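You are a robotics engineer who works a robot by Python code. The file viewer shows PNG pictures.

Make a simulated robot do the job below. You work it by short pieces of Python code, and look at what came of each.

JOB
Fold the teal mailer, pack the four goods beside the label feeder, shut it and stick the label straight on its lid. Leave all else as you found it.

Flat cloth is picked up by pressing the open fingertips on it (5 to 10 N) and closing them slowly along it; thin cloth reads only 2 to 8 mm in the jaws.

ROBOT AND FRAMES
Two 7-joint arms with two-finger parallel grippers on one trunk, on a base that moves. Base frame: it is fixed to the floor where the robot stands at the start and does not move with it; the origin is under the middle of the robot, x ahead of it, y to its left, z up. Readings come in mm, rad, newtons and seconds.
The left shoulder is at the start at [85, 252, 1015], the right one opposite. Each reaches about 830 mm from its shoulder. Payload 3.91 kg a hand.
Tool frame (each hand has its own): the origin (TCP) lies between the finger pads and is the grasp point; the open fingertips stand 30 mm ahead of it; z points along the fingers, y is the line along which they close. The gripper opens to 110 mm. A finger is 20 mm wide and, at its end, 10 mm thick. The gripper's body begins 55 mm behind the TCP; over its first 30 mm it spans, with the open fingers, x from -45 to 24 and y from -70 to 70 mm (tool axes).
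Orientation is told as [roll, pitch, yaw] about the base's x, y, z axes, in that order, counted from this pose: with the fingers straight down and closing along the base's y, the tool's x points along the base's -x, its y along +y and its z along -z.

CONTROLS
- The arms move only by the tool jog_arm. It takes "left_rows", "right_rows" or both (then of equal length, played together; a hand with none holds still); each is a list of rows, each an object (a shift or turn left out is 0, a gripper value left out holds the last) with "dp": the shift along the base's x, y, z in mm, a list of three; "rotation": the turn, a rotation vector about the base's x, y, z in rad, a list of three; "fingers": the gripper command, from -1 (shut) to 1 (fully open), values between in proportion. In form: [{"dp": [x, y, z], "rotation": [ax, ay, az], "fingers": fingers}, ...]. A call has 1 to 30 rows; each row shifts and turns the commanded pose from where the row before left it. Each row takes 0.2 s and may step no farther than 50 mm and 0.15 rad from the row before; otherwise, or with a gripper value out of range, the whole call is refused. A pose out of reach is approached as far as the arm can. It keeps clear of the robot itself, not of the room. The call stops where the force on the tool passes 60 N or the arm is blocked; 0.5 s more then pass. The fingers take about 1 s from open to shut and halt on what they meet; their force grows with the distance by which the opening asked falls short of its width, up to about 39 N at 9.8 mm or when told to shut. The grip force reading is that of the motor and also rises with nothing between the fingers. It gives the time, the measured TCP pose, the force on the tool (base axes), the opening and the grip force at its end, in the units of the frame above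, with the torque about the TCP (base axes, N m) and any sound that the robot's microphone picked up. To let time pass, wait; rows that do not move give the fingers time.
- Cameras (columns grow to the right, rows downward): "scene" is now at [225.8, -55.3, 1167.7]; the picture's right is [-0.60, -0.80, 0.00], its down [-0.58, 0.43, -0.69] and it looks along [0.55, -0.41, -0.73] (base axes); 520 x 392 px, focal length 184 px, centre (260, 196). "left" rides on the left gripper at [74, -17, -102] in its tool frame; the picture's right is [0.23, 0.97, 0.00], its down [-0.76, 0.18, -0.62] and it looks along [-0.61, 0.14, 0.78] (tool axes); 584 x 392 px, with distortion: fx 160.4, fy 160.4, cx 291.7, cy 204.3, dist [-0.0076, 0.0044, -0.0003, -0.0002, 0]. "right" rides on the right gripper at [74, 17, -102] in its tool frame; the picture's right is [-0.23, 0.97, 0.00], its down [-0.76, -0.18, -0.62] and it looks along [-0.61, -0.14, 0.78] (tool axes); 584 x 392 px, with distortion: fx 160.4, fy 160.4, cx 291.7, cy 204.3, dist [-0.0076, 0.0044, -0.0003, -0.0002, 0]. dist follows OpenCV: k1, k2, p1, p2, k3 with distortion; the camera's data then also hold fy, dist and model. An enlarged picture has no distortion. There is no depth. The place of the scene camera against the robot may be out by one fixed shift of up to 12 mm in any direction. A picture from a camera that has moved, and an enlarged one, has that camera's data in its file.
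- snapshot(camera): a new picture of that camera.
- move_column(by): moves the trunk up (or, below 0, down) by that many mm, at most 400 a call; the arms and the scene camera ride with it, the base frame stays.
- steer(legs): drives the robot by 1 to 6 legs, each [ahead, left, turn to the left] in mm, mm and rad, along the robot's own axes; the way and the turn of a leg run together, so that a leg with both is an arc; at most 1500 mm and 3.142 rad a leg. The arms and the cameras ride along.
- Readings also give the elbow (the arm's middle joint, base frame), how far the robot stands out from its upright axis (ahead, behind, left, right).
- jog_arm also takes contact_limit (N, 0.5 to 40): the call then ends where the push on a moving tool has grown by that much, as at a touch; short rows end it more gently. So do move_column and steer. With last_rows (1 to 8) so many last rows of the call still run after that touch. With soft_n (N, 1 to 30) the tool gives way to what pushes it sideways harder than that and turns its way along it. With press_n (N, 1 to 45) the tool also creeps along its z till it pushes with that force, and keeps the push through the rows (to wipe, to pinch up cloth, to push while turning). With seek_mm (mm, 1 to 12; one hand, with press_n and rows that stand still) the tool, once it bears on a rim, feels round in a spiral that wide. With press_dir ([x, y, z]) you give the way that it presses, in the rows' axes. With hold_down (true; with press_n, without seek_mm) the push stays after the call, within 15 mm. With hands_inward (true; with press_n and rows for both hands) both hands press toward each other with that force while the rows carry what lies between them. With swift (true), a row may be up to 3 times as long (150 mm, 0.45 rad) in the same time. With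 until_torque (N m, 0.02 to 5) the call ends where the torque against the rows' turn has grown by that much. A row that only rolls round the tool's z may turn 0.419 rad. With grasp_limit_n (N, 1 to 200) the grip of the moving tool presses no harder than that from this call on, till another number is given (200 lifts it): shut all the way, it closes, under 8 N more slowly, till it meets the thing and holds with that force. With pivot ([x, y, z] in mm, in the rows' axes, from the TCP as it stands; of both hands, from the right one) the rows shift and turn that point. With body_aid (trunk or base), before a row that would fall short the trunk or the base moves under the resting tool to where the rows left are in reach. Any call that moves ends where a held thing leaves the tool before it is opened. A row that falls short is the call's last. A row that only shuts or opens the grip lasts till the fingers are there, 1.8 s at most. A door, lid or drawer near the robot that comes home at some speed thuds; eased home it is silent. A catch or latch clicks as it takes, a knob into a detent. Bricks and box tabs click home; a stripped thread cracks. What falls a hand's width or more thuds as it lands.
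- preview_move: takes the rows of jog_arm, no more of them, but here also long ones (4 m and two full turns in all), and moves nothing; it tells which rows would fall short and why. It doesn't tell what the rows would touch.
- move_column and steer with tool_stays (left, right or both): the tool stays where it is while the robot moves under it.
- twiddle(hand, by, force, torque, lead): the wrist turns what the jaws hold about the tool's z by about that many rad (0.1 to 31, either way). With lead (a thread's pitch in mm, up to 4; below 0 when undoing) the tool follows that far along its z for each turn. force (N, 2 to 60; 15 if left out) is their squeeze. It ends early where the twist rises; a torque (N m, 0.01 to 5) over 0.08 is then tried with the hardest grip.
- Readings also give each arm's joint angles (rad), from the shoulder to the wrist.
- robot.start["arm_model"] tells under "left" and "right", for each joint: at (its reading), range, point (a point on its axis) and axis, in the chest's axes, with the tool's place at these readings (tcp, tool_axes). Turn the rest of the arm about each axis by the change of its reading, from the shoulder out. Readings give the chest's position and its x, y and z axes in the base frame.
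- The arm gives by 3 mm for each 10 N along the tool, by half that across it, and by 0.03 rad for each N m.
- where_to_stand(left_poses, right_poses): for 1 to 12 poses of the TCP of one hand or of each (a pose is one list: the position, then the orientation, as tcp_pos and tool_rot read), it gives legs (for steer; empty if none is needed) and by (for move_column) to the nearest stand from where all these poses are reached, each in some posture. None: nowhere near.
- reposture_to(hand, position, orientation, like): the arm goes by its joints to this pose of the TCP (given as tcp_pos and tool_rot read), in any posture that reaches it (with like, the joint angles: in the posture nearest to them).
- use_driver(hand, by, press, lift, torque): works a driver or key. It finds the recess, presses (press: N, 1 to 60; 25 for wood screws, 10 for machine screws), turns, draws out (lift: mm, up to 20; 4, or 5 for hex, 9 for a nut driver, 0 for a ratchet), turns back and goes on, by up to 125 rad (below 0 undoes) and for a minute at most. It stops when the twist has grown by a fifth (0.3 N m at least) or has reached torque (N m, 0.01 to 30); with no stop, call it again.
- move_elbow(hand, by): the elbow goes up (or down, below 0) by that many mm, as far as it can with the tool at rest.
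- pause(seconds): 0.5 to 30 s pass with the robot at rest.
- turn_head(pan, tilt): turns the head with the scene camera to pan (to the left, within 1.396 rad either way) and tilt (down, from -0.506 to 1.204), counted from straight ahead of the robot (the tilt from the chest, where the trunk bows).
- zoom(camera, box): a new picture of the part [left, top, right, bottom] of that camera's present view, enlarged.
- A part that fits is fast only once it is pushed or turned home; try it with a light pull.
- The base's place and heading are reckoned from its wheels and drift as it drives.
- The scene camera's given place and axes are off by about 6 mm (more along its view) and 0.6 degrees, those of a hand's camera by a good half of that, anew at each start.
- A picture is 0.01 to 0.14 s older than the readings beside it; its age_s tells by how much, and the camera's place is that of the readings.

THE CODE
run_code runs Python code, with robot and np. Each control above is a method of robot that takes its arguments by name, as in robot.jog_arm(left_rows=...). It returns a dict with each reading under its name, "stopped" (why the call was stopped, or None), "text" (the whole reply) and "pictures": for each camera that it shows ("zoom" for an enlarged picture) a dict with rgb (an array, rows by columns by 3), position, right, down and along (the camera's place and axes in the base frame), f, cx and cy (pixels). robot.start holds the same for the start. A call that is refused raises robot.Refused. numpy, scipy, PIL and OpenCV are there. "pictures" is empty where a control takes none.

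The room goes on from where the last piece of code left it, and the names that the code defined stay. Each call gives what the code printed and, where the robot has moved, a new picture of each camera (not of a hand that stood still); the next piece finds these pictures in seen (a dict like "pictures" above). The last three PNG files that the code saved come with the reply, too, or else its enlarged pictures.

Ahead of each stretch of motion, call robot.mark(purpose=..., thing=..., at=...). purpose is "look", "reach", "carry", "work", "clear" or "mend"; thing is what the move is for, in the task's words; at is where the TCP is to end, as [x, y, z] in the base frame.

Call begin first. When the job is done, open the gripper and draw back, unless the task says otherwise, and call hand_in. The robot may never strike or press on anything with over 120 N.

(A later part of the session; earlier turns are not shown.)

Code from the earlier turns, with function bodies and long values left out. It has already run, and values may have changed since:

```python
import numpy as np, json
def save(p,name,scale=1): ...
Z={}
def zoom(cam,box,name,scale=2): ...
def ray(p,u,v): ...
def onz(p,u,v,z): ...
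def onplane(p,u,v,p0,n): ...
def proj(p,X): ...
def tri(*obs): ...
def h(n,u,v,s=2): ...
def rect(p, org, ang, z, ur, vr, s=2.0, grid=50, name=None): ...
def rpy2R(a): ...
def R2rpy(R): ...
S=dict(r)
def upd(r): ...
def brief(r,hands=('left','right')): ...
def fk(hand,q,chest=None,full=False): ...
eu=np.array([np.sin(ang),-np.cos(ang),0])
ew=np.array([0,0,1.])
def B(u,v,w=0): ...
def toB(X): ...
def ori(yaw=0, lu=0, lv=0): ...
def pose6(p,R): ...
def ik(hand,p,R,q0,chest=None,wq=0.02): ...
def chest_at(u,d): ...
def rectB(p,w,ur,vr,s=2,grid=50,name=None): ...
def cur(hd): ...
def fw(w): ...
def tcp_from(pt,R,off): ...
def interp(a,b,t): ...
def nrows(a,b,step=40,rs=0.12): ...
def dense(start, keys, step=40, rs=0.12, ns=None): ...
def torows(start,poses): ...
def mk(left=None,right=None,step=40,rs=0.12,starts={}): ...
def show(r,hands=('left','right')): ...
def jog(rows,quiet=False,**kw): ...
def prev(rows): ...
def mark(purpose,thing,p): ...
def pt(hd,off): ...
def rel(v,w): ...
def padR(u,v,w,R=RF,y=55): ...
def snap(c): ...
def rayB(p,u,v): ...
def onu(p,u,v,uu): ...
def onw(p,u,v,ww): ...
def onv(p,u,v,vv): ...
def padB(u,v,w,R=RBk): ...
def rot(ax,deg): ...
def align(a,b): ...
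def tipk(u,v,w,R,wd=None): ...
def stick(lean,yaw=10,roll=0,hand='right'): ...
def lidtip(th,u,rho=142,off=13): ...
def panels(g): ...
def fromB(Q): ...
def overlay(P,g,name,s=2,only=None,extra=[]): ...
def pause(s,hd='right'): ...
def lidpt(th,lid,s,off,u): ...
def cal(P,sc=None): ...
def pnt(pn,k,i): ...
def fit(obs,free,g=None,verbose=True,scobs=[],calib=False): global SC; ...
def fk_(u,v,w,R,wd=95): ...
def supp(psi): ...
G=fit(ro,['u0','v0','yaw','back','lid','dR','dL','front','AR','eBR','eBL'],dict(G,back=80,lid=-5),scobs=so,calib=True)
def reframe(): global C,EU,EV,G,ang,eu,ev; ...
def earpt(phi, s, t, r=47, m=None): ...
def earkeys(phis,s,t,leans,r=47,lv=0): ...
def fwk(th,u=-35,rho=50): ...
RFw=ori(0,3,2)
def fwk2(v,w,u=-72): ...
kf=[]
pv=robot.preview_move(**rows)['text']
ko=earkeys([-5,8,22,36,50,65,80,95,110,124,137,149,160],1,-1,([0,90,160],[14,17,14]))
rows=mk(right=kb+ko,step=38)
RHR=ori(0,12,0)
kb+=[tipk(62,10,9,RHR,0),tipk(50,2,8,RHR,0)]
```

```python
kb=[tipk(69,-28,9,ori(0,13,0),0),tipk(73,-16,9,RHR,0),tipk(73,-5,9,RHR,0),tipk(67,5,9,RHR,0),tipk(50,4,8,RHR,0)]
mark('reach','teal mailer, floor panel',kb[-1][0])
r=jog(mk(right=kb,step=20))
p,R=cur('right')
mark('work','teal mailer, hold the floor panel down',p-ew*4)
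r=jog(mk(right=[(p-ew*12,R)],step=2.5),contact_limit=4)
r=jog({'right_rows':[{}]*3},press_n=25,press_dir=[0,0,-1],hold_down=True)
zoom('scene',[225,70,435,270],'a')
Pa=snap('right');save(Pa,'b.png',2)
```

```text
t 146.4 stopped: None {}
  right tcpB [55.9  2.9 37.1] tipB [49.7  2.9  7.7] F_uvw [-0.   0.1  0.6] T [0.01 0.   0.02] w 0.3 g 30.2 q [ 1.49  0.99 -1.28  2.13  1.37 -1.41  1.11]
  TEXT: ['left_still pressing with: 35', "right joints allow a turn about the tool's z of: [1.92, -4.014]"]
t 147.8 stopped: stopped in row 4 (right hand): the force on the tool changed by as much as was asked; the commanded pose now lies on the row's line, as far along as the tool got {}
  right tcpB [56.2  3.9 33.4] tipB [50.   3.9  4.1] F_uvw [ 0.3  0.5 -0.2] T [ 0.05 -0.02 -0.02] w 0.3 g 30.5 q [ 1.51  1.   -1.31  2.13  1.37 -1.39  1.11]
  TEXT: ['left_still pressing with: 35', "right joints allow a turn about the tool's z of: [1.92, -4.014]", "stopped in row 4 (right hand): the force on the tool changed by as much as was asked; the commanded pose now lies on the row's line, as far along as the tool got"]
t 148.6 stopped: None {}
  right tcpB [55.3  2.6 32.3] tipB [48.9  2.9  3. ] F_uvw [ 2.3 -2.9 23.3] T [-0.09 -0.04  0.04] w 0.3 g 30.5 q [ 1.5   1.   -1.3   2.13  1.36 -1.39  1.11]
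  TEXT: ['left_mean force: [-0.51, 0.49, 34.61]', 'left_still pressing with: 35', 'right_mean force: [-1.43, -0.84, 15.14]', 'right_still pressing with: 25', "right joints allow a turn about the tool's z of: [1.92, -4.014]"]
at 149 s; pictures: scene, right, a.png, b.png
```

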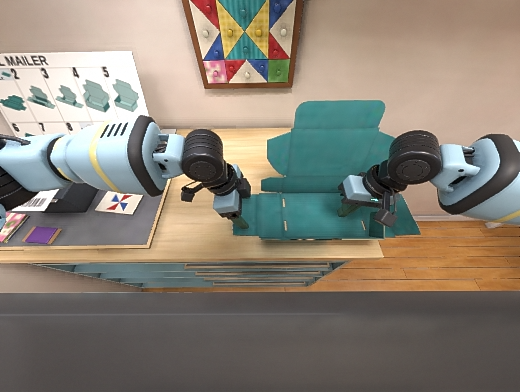

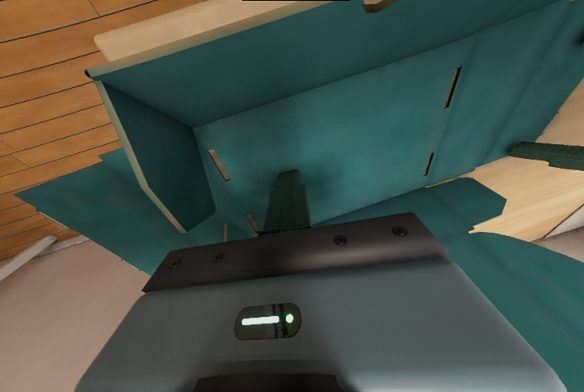

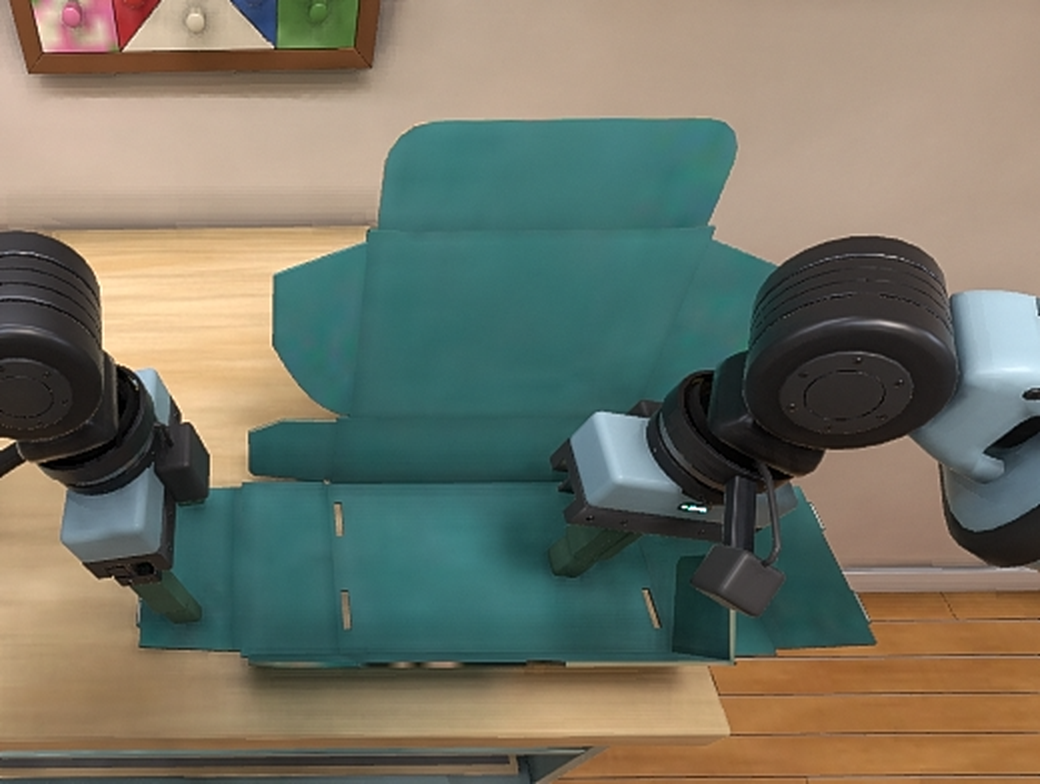

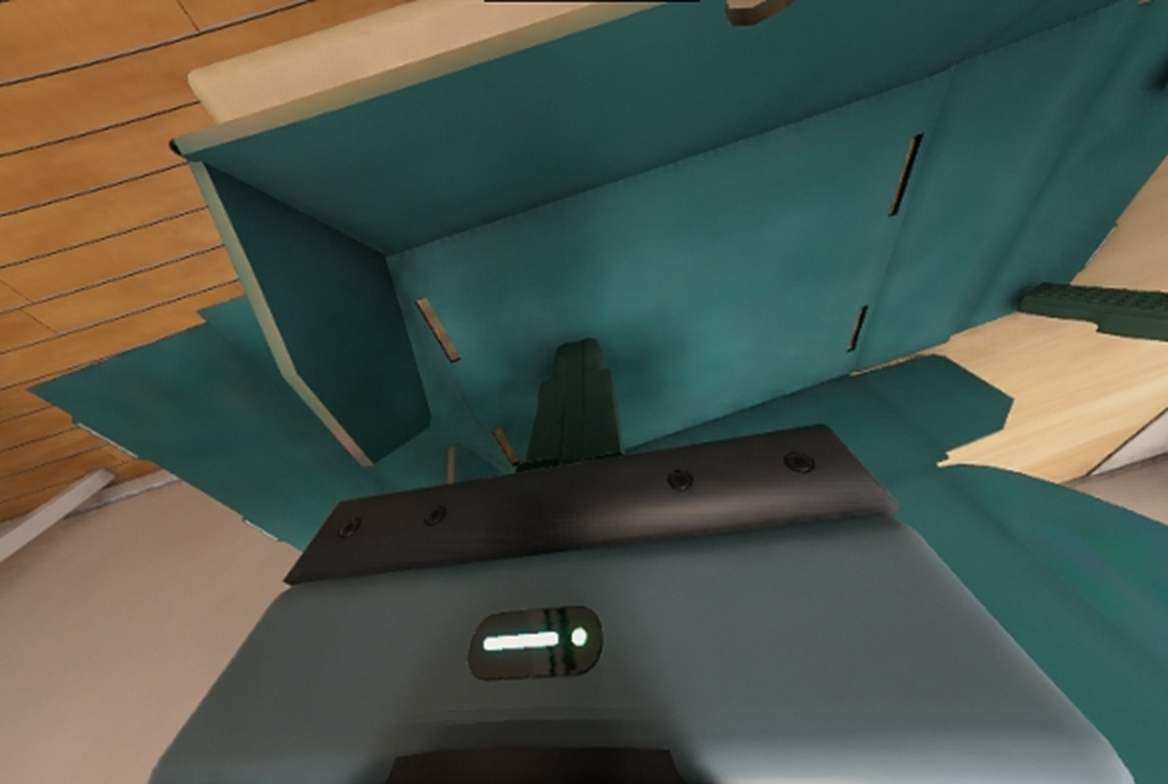

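```python
Z['Pa']=Pa
ro=[(*h('Pa',188,155),'front',2),(*h('Pa',387,256),'front',1),(*h('Pa',370,463),'eFR',3),(*h('Pa',296,374),'eFR',4),(*h('Pa',430,420),'eFR',2),(*h('Pa',438,330),'slotRF','c'),(*h('Pa',906,174),'slotLF','c'),(*h('Pa',857,328),'slotLB','c'),(*h('Pa',28,389),'inR',3),(*h('Pa',197,310),'outR',3),(*h('Pa',1013,399),'eBL',3),(*h('Pa',946,459),'back',3),(*h('Pa',452,447),'eBR',2)]
G=fit(ro,['u0','v0','yaw','back','front','eFR','eBL','eBR','AR'],dict(G,front=80,eFR=80,eBR=80))
overlay(Pa,G,'a2.png');overlay(cal(Z['a']),G,'b.png')
```

```text
{'u0': 0.4, 'v0': 3.2, 'yaw': 1.4, 'back': 77.0, 'front': 66.4, 'eFR': 83.0, 'eBL': -6.3, 'eBR': 78.8, 'AR': -1.0} res [2.5 1.9 1.5 1.2 1.7 1.1 0.1 0.5 1.1 0.6 2.5 1.9 0.9]
at 149 s; pictures: a2.png, b.png
```

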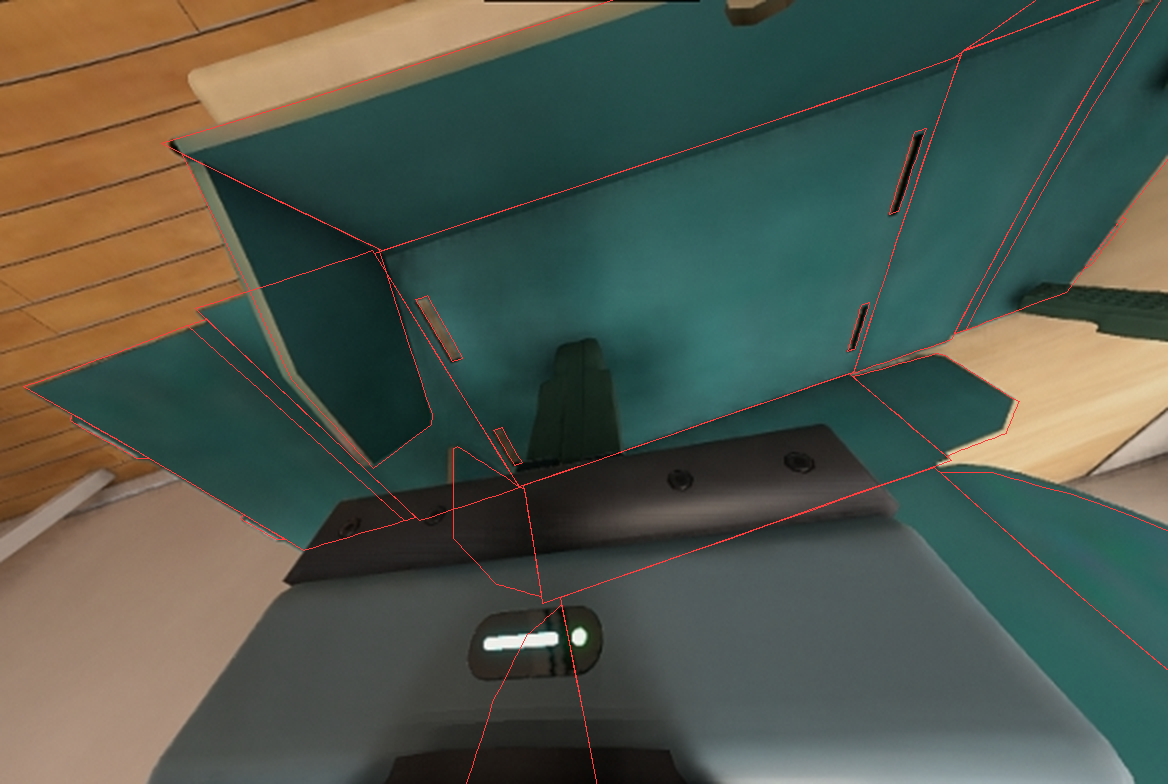

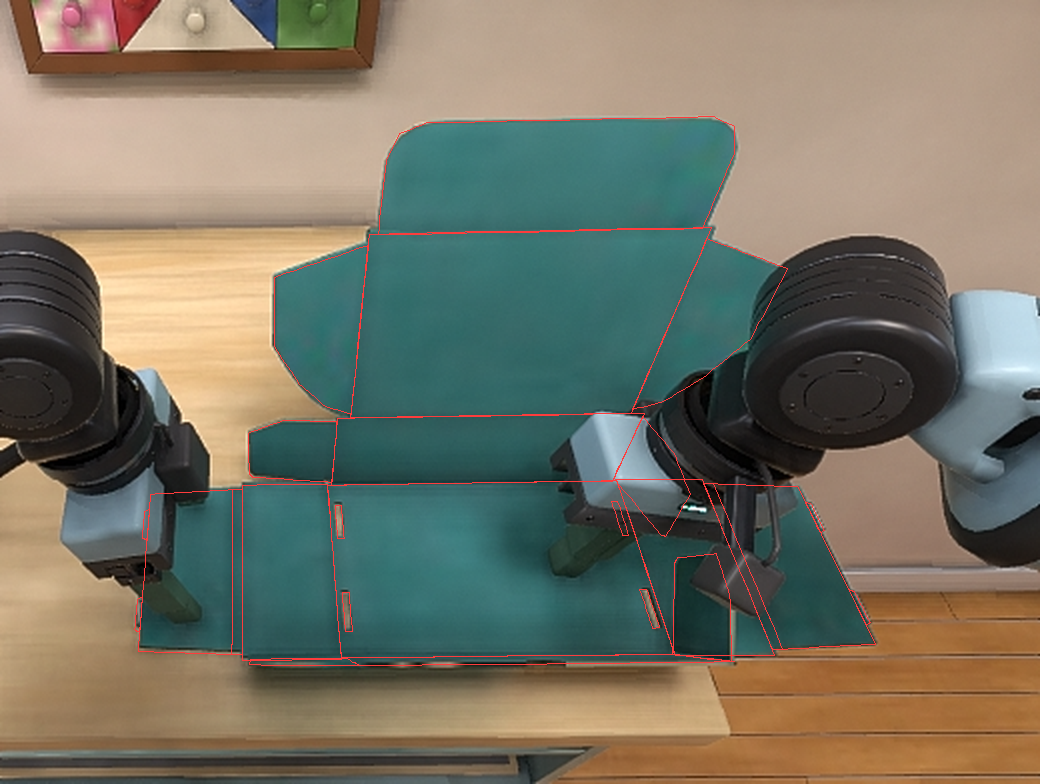

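```python
reframe()
RP=ori(-90,-6,0)
p,R=cur('left')
keys=[(p+ew*50,R,80),tipk(-160,-30,98,ori(-90,-11,0),60),tipk(-85,-74,98,RP,54),tipk(-64,-79,78,RP,54),tipk(-64,-79,40,RP,54)]
rows=mk(left=keys,step=35);prev(rows)
mark('reach','teal mailer, front wall',keys[-1][0])
r=jog(rows)
Pl=snap('left');overlay(Pl,G,'a.png')
```

```text
{'left_rows': 11} every row is in reach
t 151.9 stopped: None {}
  left tcpB [-68.5 -78.4  52.4] tipB [-65.6 -78.   22.5] F_uvw [-0.2 -0.6  0.1] T [ 0.01  0.01 -0.01] w 54.1 g 0.0 q [ 1.9   0.01 -1.71  1.87  1.4  -1.38  0.31]
  TEXT: ['right_still pressing with: 25', "left joints allow a turn about the tool's z of: [3.316, -2.967]"]
at 152 s; pictures: scene, left, a.png
```

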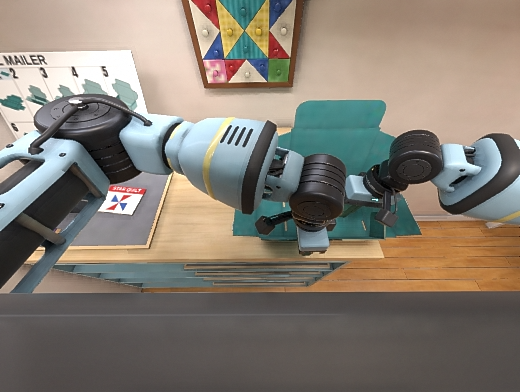

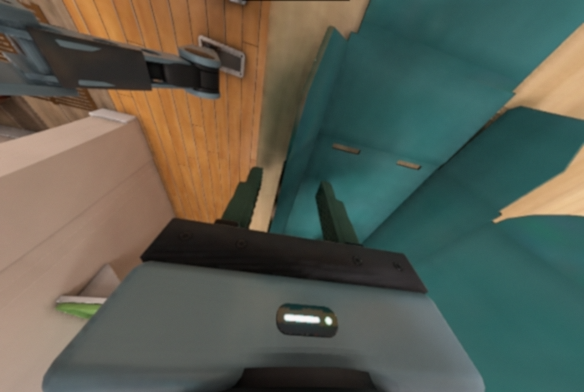

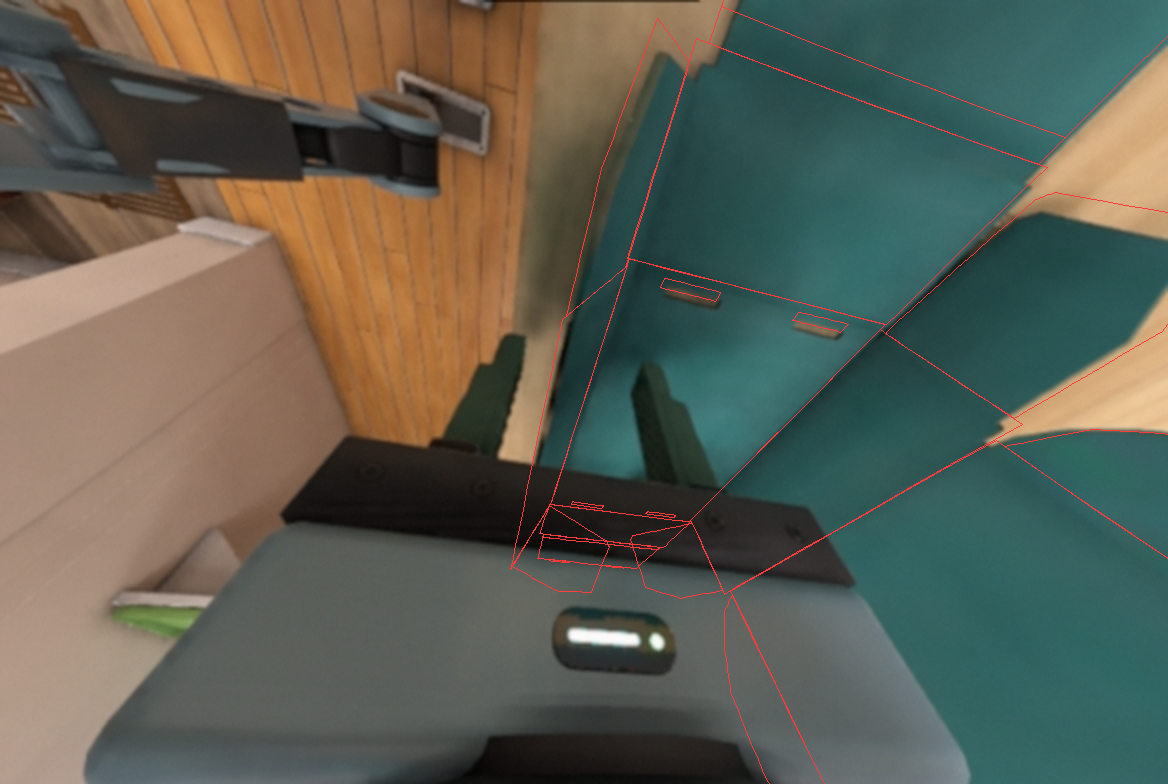

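```python
keys=[tipk(-65,-76,12,RP,44),tipk(-65,-72,7,RP,28),tipk(-65,-69,6,RP,14),tipk(-65,-67,6,RP,0),tipk(-65,-67,6,RP,0)]
mark('work','teal mailer, hold the front wall upright',keys[-1][0])
r=jog(mk(left=keys,step=35))
r=jog({'left_rows':[{}]*7},press_n=22,press_dir=[0,0,-1],hold_down=True)
Pl=snap('left');Pa=snap('right');G['front']=90;overlay(Pl,G,'a.png');overlay(Pa,G,'b.png')
```

```text
t 153.0 stopped: None {}
  left tcpB [-66.9 -65.   37.5] tipB [-63.9 -64.6   7.7] F_uvw [0.  2.  4.2] T [ 0.17 -0.01 -0.09] w 2.5 g 39.3 q [ 1.88  0.02 -1.72  1.82  1.38 -1.36  0.26]
  TEXT: ['right_still pressing with: 25', "left joints allow a turn about the tool's z of: [3.142, -2.967]"]
t 154.7 stopped: None {}
  left tcpB [-66.9 -64.9  37.4] tipB [-63.9 -64.5   7.6] F_uvw [-0.7  2.1 22.7] T [ 0.11  0.18 -0.1 ] w 2.5 g 39.1 q [ 1.87  0.02 -1.72  1.82  1.38 -1.36  0.26]
  TEXT: ['left_mean force: [1.92, 1.52, 20.09]', 'left_still pressing with: 22', 'right_mean force: [-4.61, -1.23, 24.58]', 'right_still pressing with: 25', "left joints allow a turn about the tool's z of: [3.142, -2.967]"]
at 155 s; pictures: scene, left, a.png, b.png
```

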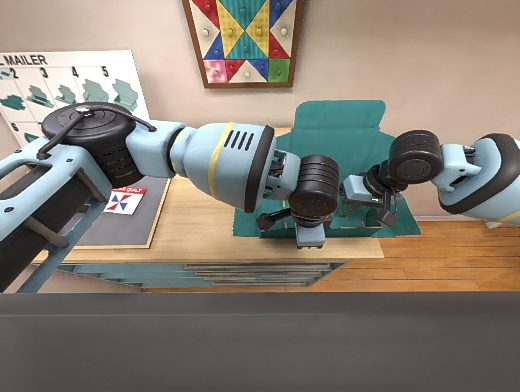

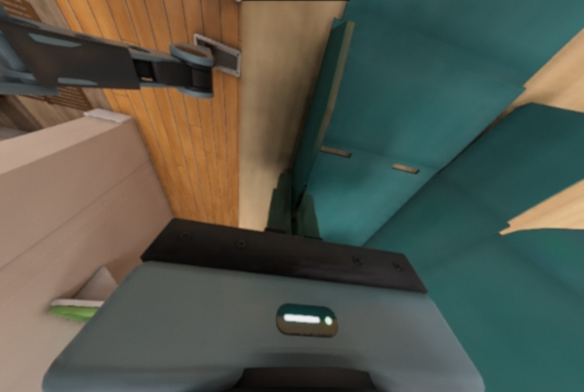

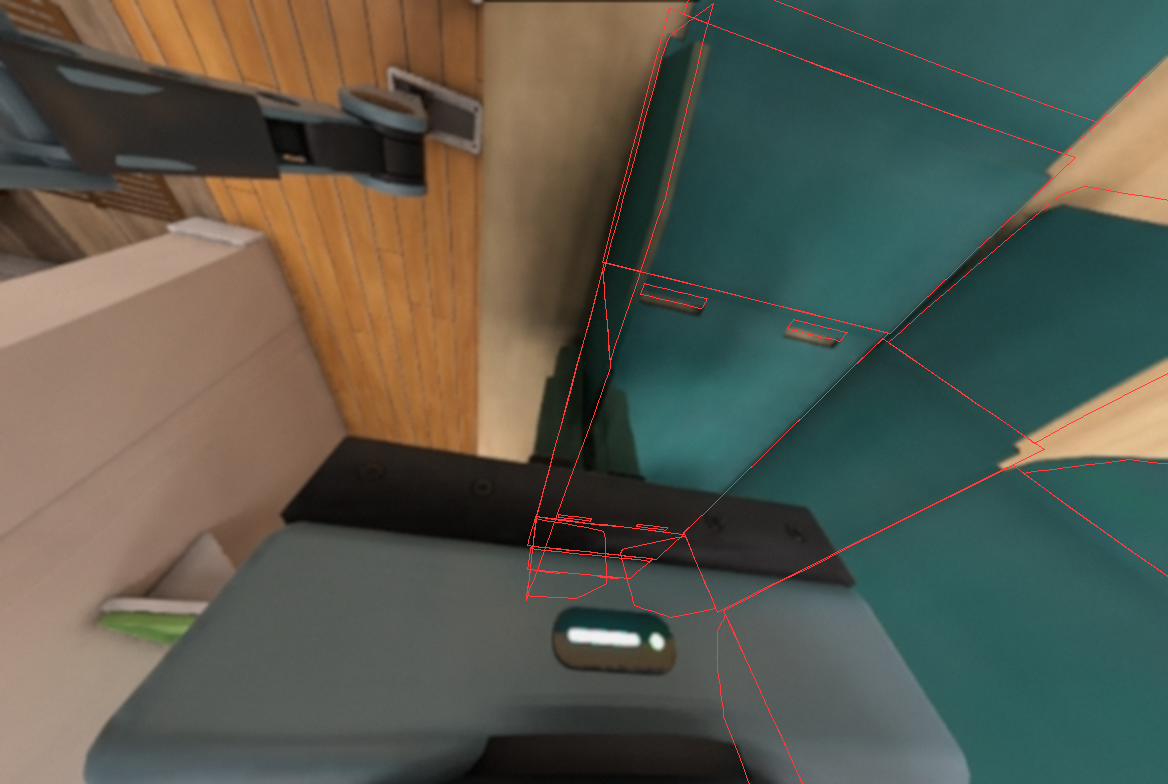

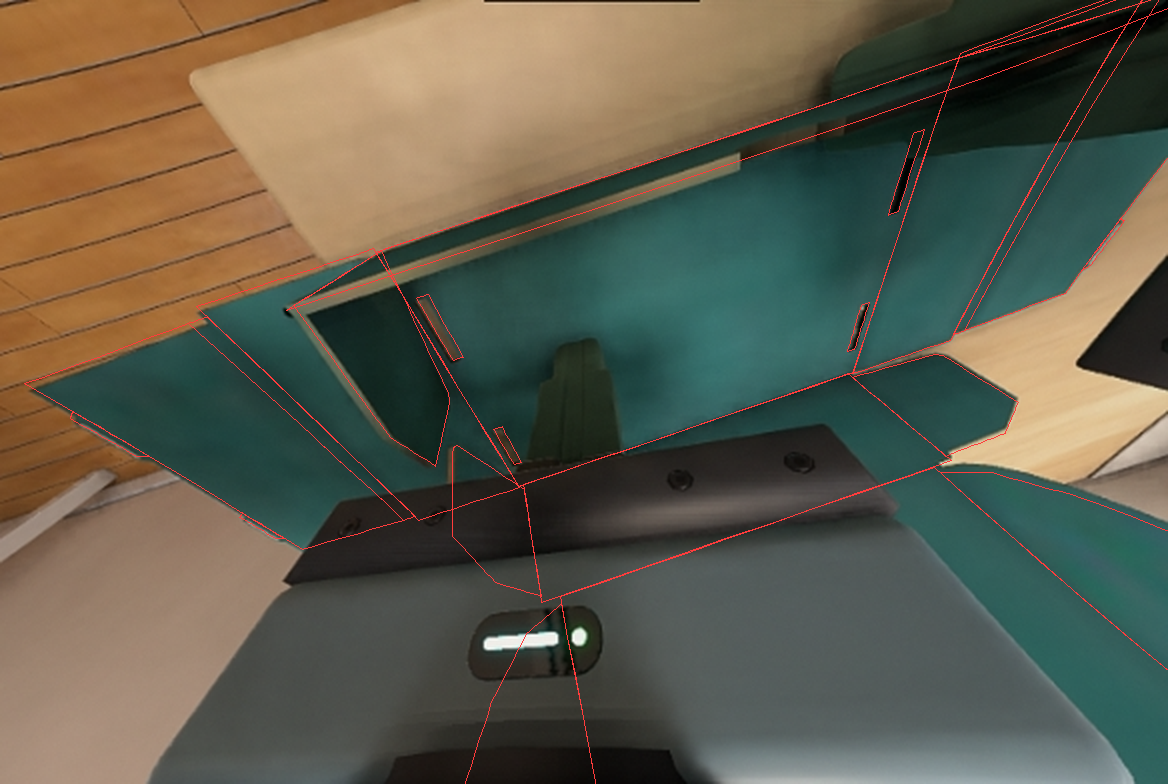

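```python
def sidek(u,w,L,d=0,feat='back',s=1,v=0):
    R=ori(0,s*L,0)
    y={'back':d/2+8,'pad':d/2}[feat]
    return (tcp_from(B(s*u,v,w),R,[0,s*y,29 if feat=='back' else 30]),R,d)
p,R=cur('right')
keys=[(p+ew*55+eu*4,R,0),tipk(80,0,100,ori(0,20),0),tipk(170,0,85,ori(0,38),0),tipk(250,0,42,ori(0,54),0),sidek(260,0,60),sidek(254,-16,60)]
rows=mk(right=keys,step=38);prev(rows)
mark('reach','teal mailer, right side panel',sidek(222,-24,60)[0])
r=jog(rows); print(pt('right',[0,8,29]))
Pa=snap('right');overlay(Pa,G,'a.png')
```

```text
{'right_rows': 13} every row is in reach
t 158.5 stopped: None {}
  right tcpB [282.2   0.7 -17.8] tipB [256.3   0.6 -32.9] F_uvw [-0.8 -0.1  0. ] T [ 0.01 -0.04  0.01] w 0.3 g 29.9 q [ 1.14  1.28 -1.2   1.25  2.57 -1.38 -0.46]
  TEXT: ['left_still pressing with: 22', "right joints allow a turn about the tool's z of: [3.491, -2.618]"]
[253.1   0.7 -25.5]
at 158 s; pictures: scene, right, a.png
```

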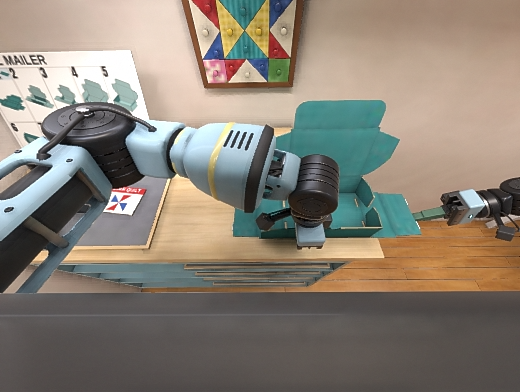

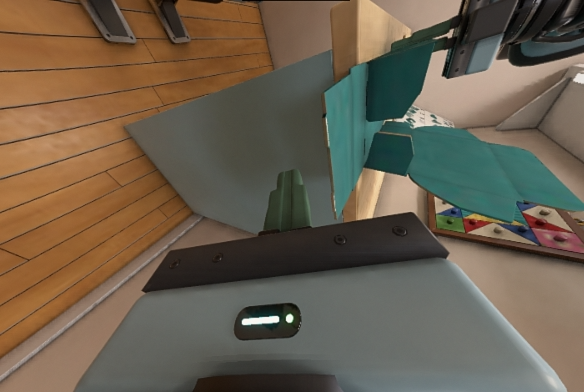

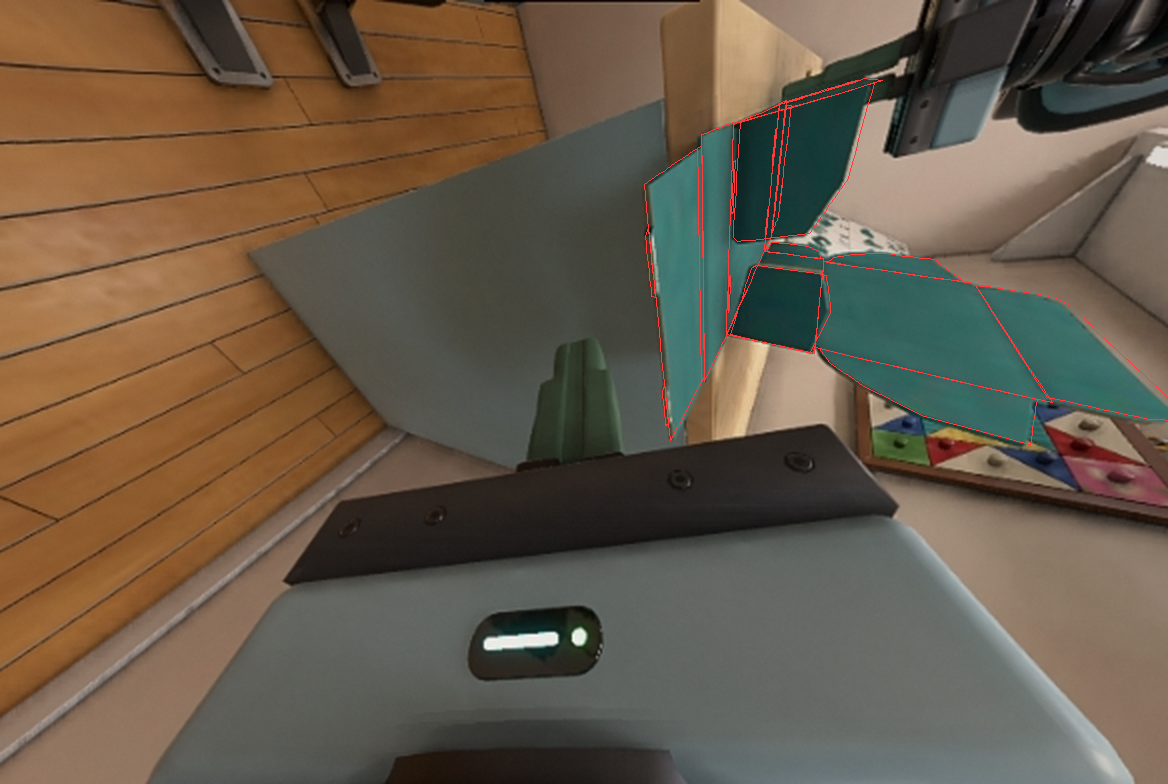

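```python
keys=[sidek(238,-26,60),sidek(222,-22,60)]
for th,d in [(-5,0),(2,0),(10,0),(20,0),(31,0),(42,0),(53,0),(64,8),(74,18),(84,28),(92,36)]:
    t=np.radians(th); rho=np.interp(th,[0,90],[115,112])
    keys.append(sidek(107.5+rho*np.cos(t),rho*np.sin(t),np.interp(th,[0,90],[60,53]),d))
rows=mk(right=keys,step=30);prev(rows)
mark('work','teal mailer, fold the right side wall up',keys[-1][0])
r=jog(rows);show(r,['left']);print(pt('right',[0,26,29]))
Pa=snap('right');overlay(Pa,dict(G,AR=85,BR=5,CR=5,eFR=90,eBR=90),'a.png')
zoom('scene',[290,130,430,250],'b')
```

```text
{'right_rows': 13} every row is in reach
t 161.5 stopped: None {}
  right tcpB [142.1  -0.2 106.7] tipB [118.1  -0.2  88.7] F_uvw [0.3 0.3 0.3] T [-0.03  0.02  0.02] w 36.1 g 0.3 q [ 1.28  1.4  -1.05  1.92  2.31 -1.09  0.19]
  TEXT: ['left_still pressing with: 22', "right joints allow a turn about the tool's z of: [2.793, -3.142]"]
t 161.5 stopped: None {}
  left tcpB [-66.8 -64.6  37.4] tipB [-63.7 -64.5   7.6] F_uvw [-2.5 -1.2 20.5] T [ 0.06  0.11 -0.02] w 2.5 g 39.0 q [ 1.87  0.02 -1.72  1.82  1.39 -1.36  0.25]
  TEXT: ['left_still pressing with: 22', "right joints allow a turn about the tool's z of: [2.793, -3.142]"]
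[103.3  -0.4 110.1]
at 161 s; pictures: scene, right, a.png, b.png
```

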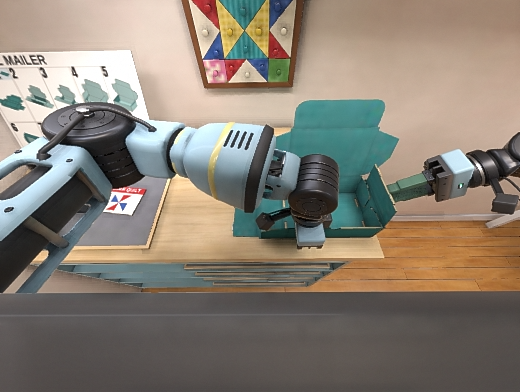

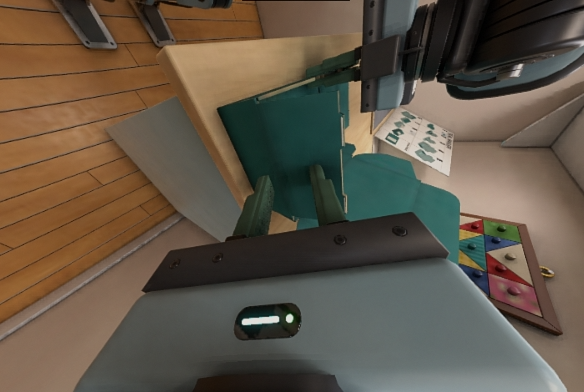

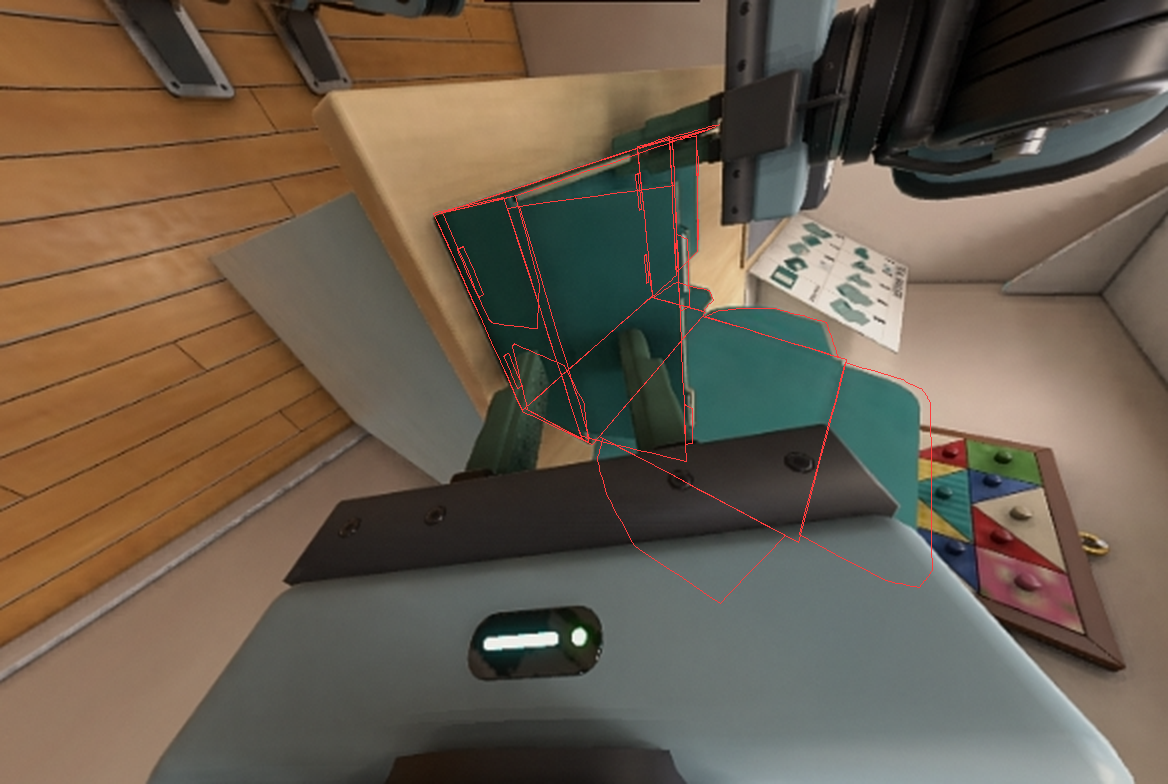

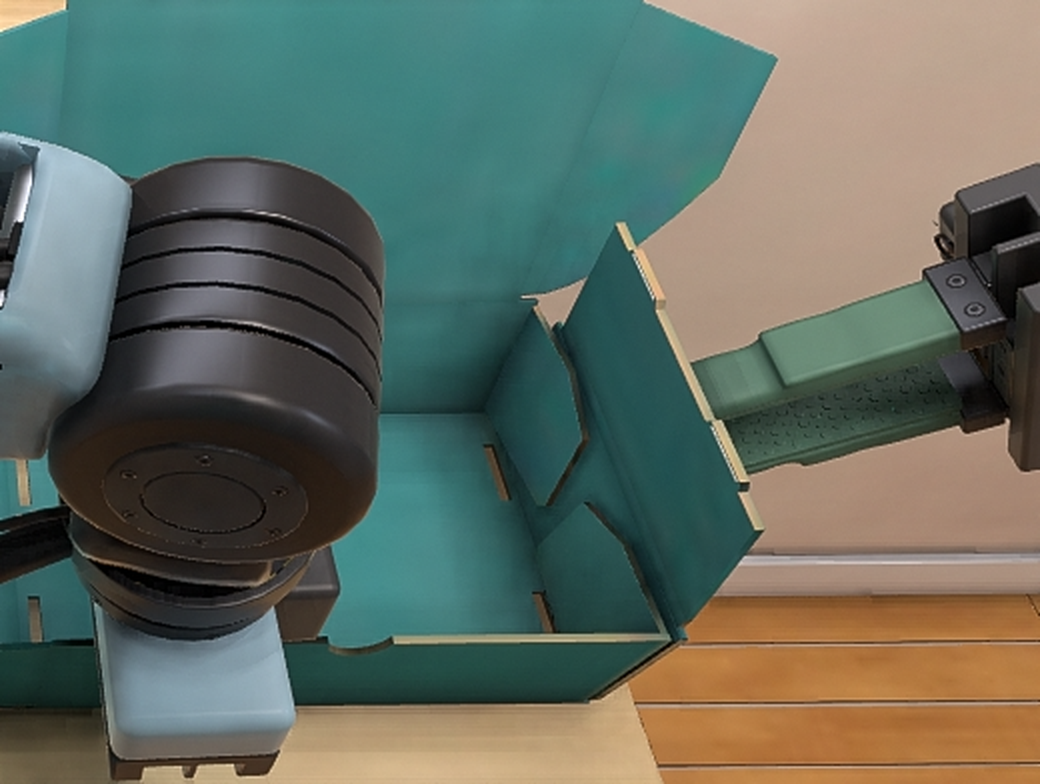

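```python
def roll_key(al,L,s_=45,uq=109.8,s=1,d=None,v=0):
    a=np.radians(al); b=np.radians(90+(al-90)/2)
    Cc=np.array([107.5,64.5])+7*np.array([np.cos(b),np.sin(b)])
    Pc=Cc+s_*np.array([np.cos(a),np.sin(a)])+1.5*np.array([np.sin(a),-np.cos(a)])
    dd=(uq-Pc[0])/np.cos(np.radians(L)) if d is None else d
    return sidek(Pc[0],Pc[1],L,dd,'pad',s,v),Pc,dd,Pc[1]-dd*np.sin(np.radians(L))
keys=[sidek(93,112,53,44),sidek(81,112,53,52)]
for al,L,s_ in [(135,52,45),(147,45,45),(160,37,45),(171,30,45),(182,23,46),(193,16,47),(204,10,49)]:
    k,Pc,dd,qw=roll_key(al,L,s_,d=57.5); print(al,Pc.round(1),(Pc[0]+57.5*np.cos(np.radians(L))).round(1),round(qw,1)); keys.append(k)
rows=mk(right=keys,step=9,rs=0.07);prev(rows)
```

```text
135 [ 74.1 103.8] 109.5 58.5
147 [67.2 96.4] 107.9 55.8
160 [61.7 87. ] 107.6 52.4
171 [58.7 78.3] 108.5 49.6
182 [56.4 69.3] 109.4 46.8
193 [55.9 59.7] 111.2 43.9
204 [56.3 49.8] 112.9 39.8
{'right_rows': 17} every row is in reach
at 161 s; pictures: scene
```

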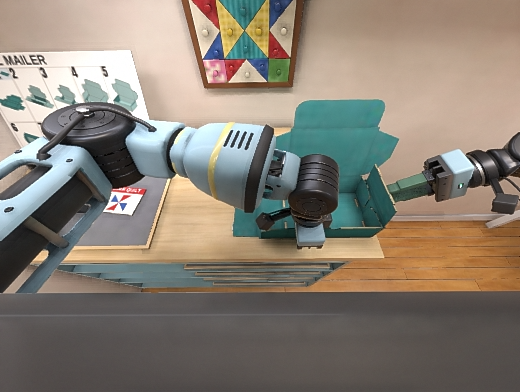

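```python
def qk(uq,wq,L,d,s=1,v=0):
    R=ori(0,s*L,0); return (tcp_from(B(s*uq,v,wq),R,[0,-s*d/2,30]),R,d)
keys=[sidek(93,112,53,44),sidek(81,112,53,52)]+[qk(uq,wq,L,57.5) for uq,wq,L in [(111,58.5,52),(110.3,55.8,45),(110.3,52.4,37),(110.3,49.6,30),(110.3,46.8,23),(110.3,44,16),(110.3,39,10)]]
mark('work','teal mailer, roll the right inner wall over',keys[-1][0])
r=jog(mk(right=keys,step=9,rs=0.07));show(r,['left']);print(pt('right',[0,28.7,30]),pt('right',[0,-28.7,30]))
Pa=snap('right');overlay(Pa,dict(G,AR=90,BR=58,CR=58,eFR=90,eBR=90),'a.png')
zoom('scene',[290,130,430,250],'b')
zoom('right',[170,40,410,240],'c')
```

```text
t 164.9 stopped: None {}
  right tcpB [89.5 -0.1 76.5] tipB [84.1  0.2 47. ] F_uvw [ 1.1 -0.3  1.9] T [-0.01  0.1   0.  ] w 57.2 g 0.1 q [ 1.61  1.09 -1.28  2.16  1.48 -1.46  1.04]
  TEXT: ['left_still pressing with: 22', "right joints allow a turn about the tool's z of: [1.92, -4.014]"]
t 164.9 stopped: None {}
  left tcpB [-66.8 -64.5  37.4] tipB [-63.8 -64.4   7.6] F_uvw [-1.6  0.  21.1] T [ 0.09  0.09 -0.02] w 2.5 g 39.0 q [ 1.87  0.02 -1.72  1.81  1.39 -1.36  0.25]
  TEXT: ['left_still pressing with: 22', "right joints allow a turn about the tool's z of: [1.92, -4.014]"]
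[55.9  0.4 52.1] [112.4  -0.   41.9]
at 165 s; pictures: scene, right, a.png, b.png, c.png
```

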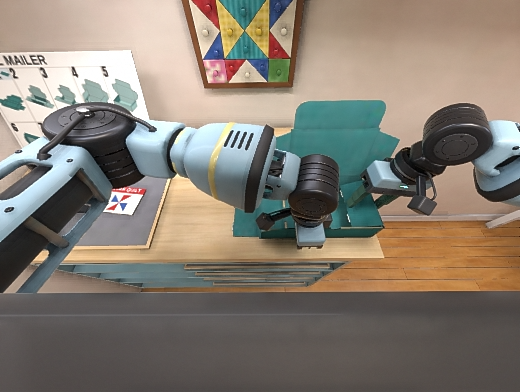

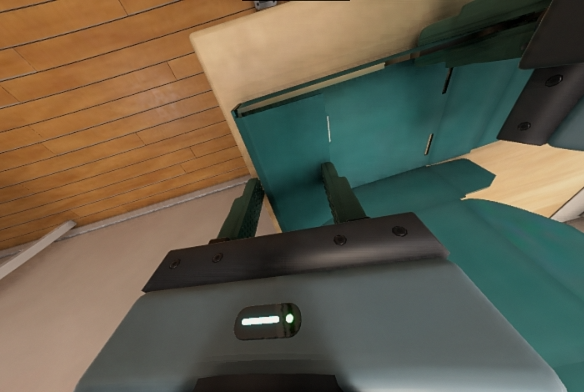

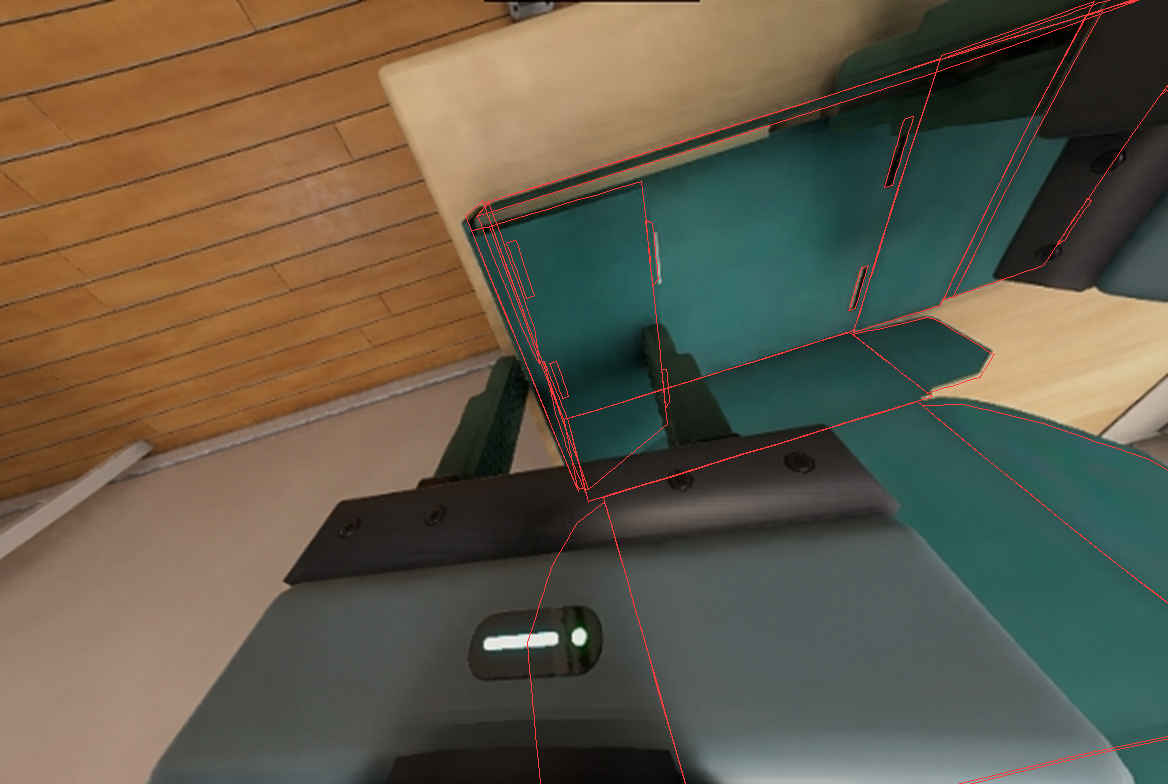

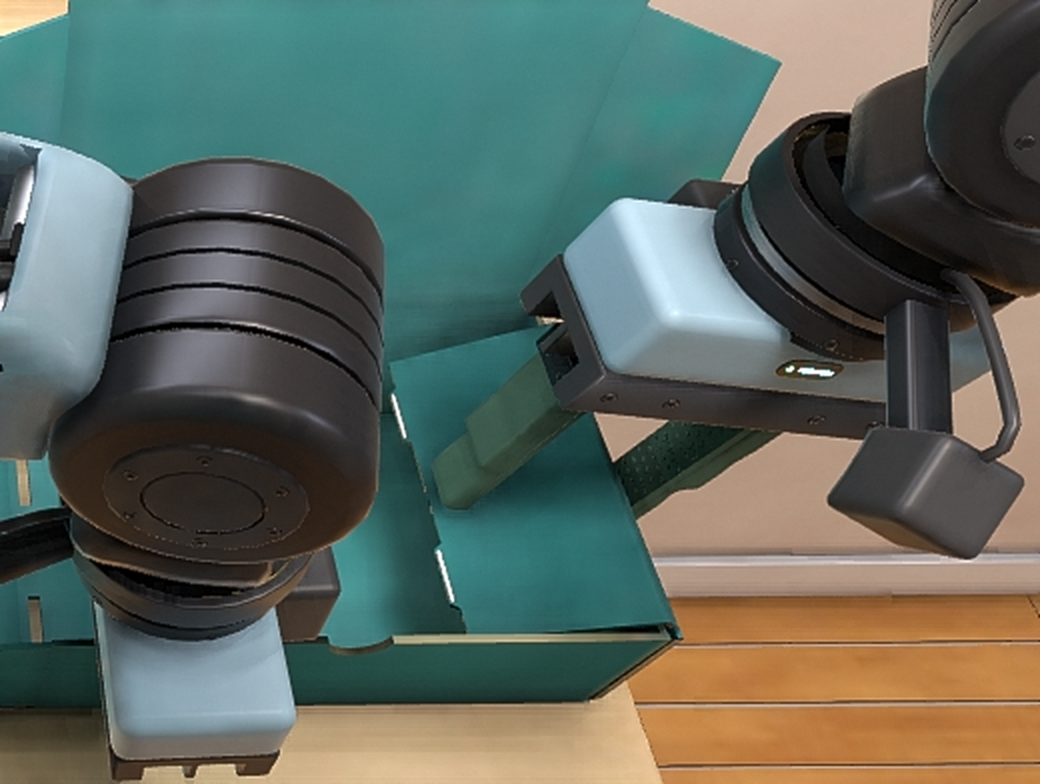

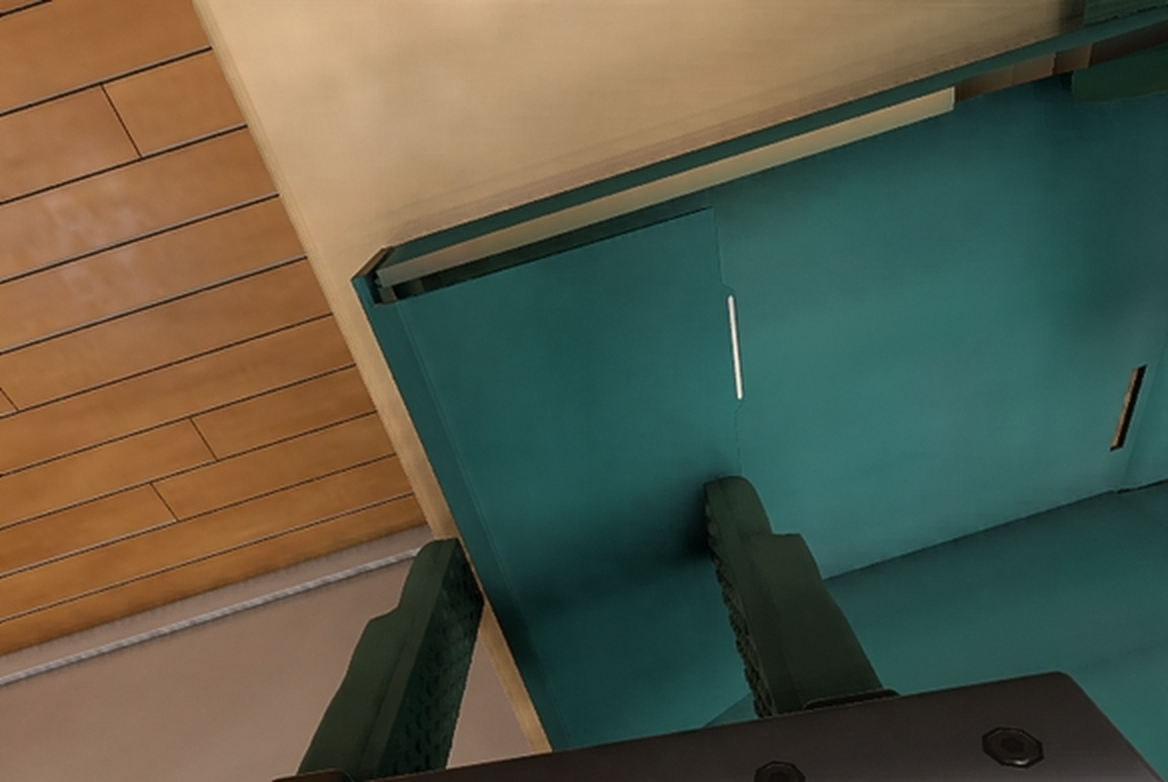

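```python
keys=[qk(109.8,wq,L,d) for wq,L,d in [(38,8,54),(35,6,50),(32,4,45.5),(29,2.5,41),(26,1,36),(23,0,31),(20.5,0,26),(18.5,0,21.5),(17,0,17.5),(16,0,14),(16,0,10.5),(16,0,10.5)]]
mark('work','teal mailer, lock the right inner wall',keys[-1][0])
r=jog(mk(right=keys,step=9,rs=0.07));show(r,['left']);print(pt('right',[0,S['right_width']/2,30]),pt('right',[0,-S['right_width']/2,30]))
zoom('scene',[290,130,430,250],'b')
zoom('right',[170,40,410,240],'c')
```

```text
t 167.8 stopped: None {}
  right tcpB [98.5 -0.3 57.6] tipB [98.  -0.4 27.6] F_uvw [-9.3 -2.7 27.4] T [-0.08  0.54 -0.09] w 23.0 g 31.0 q [ 1.61  1.03 -1.34  2.14  1.37 -1.58  1.08]
  TEXT: ['left_still pressing with: 22', "right joints allow a turn about the tool's z of: [1.92, -4.014]"]
t 167.8 stopped: None {}
  left tcpB [-66.7 -64.9  37.4] tipB [-63.7 -64.6   7.6] F_uvw [ 1.   3.3 22. ] T [0.18 0.27 0.02] w 2.8 g 39.3 q [ 1.87  0.01 -1.72  1.81  1.38 -1.36  0.25]
  TEXT: ['left_still pressing with: 22', "right joints allow a turn about the tool's z of: [1.92, -4.014]"]
[86.5 -0.4 27.8] [109.5  -0.4  27.4]
at 169 s; pictures: scene, right, b.png, c.png
```

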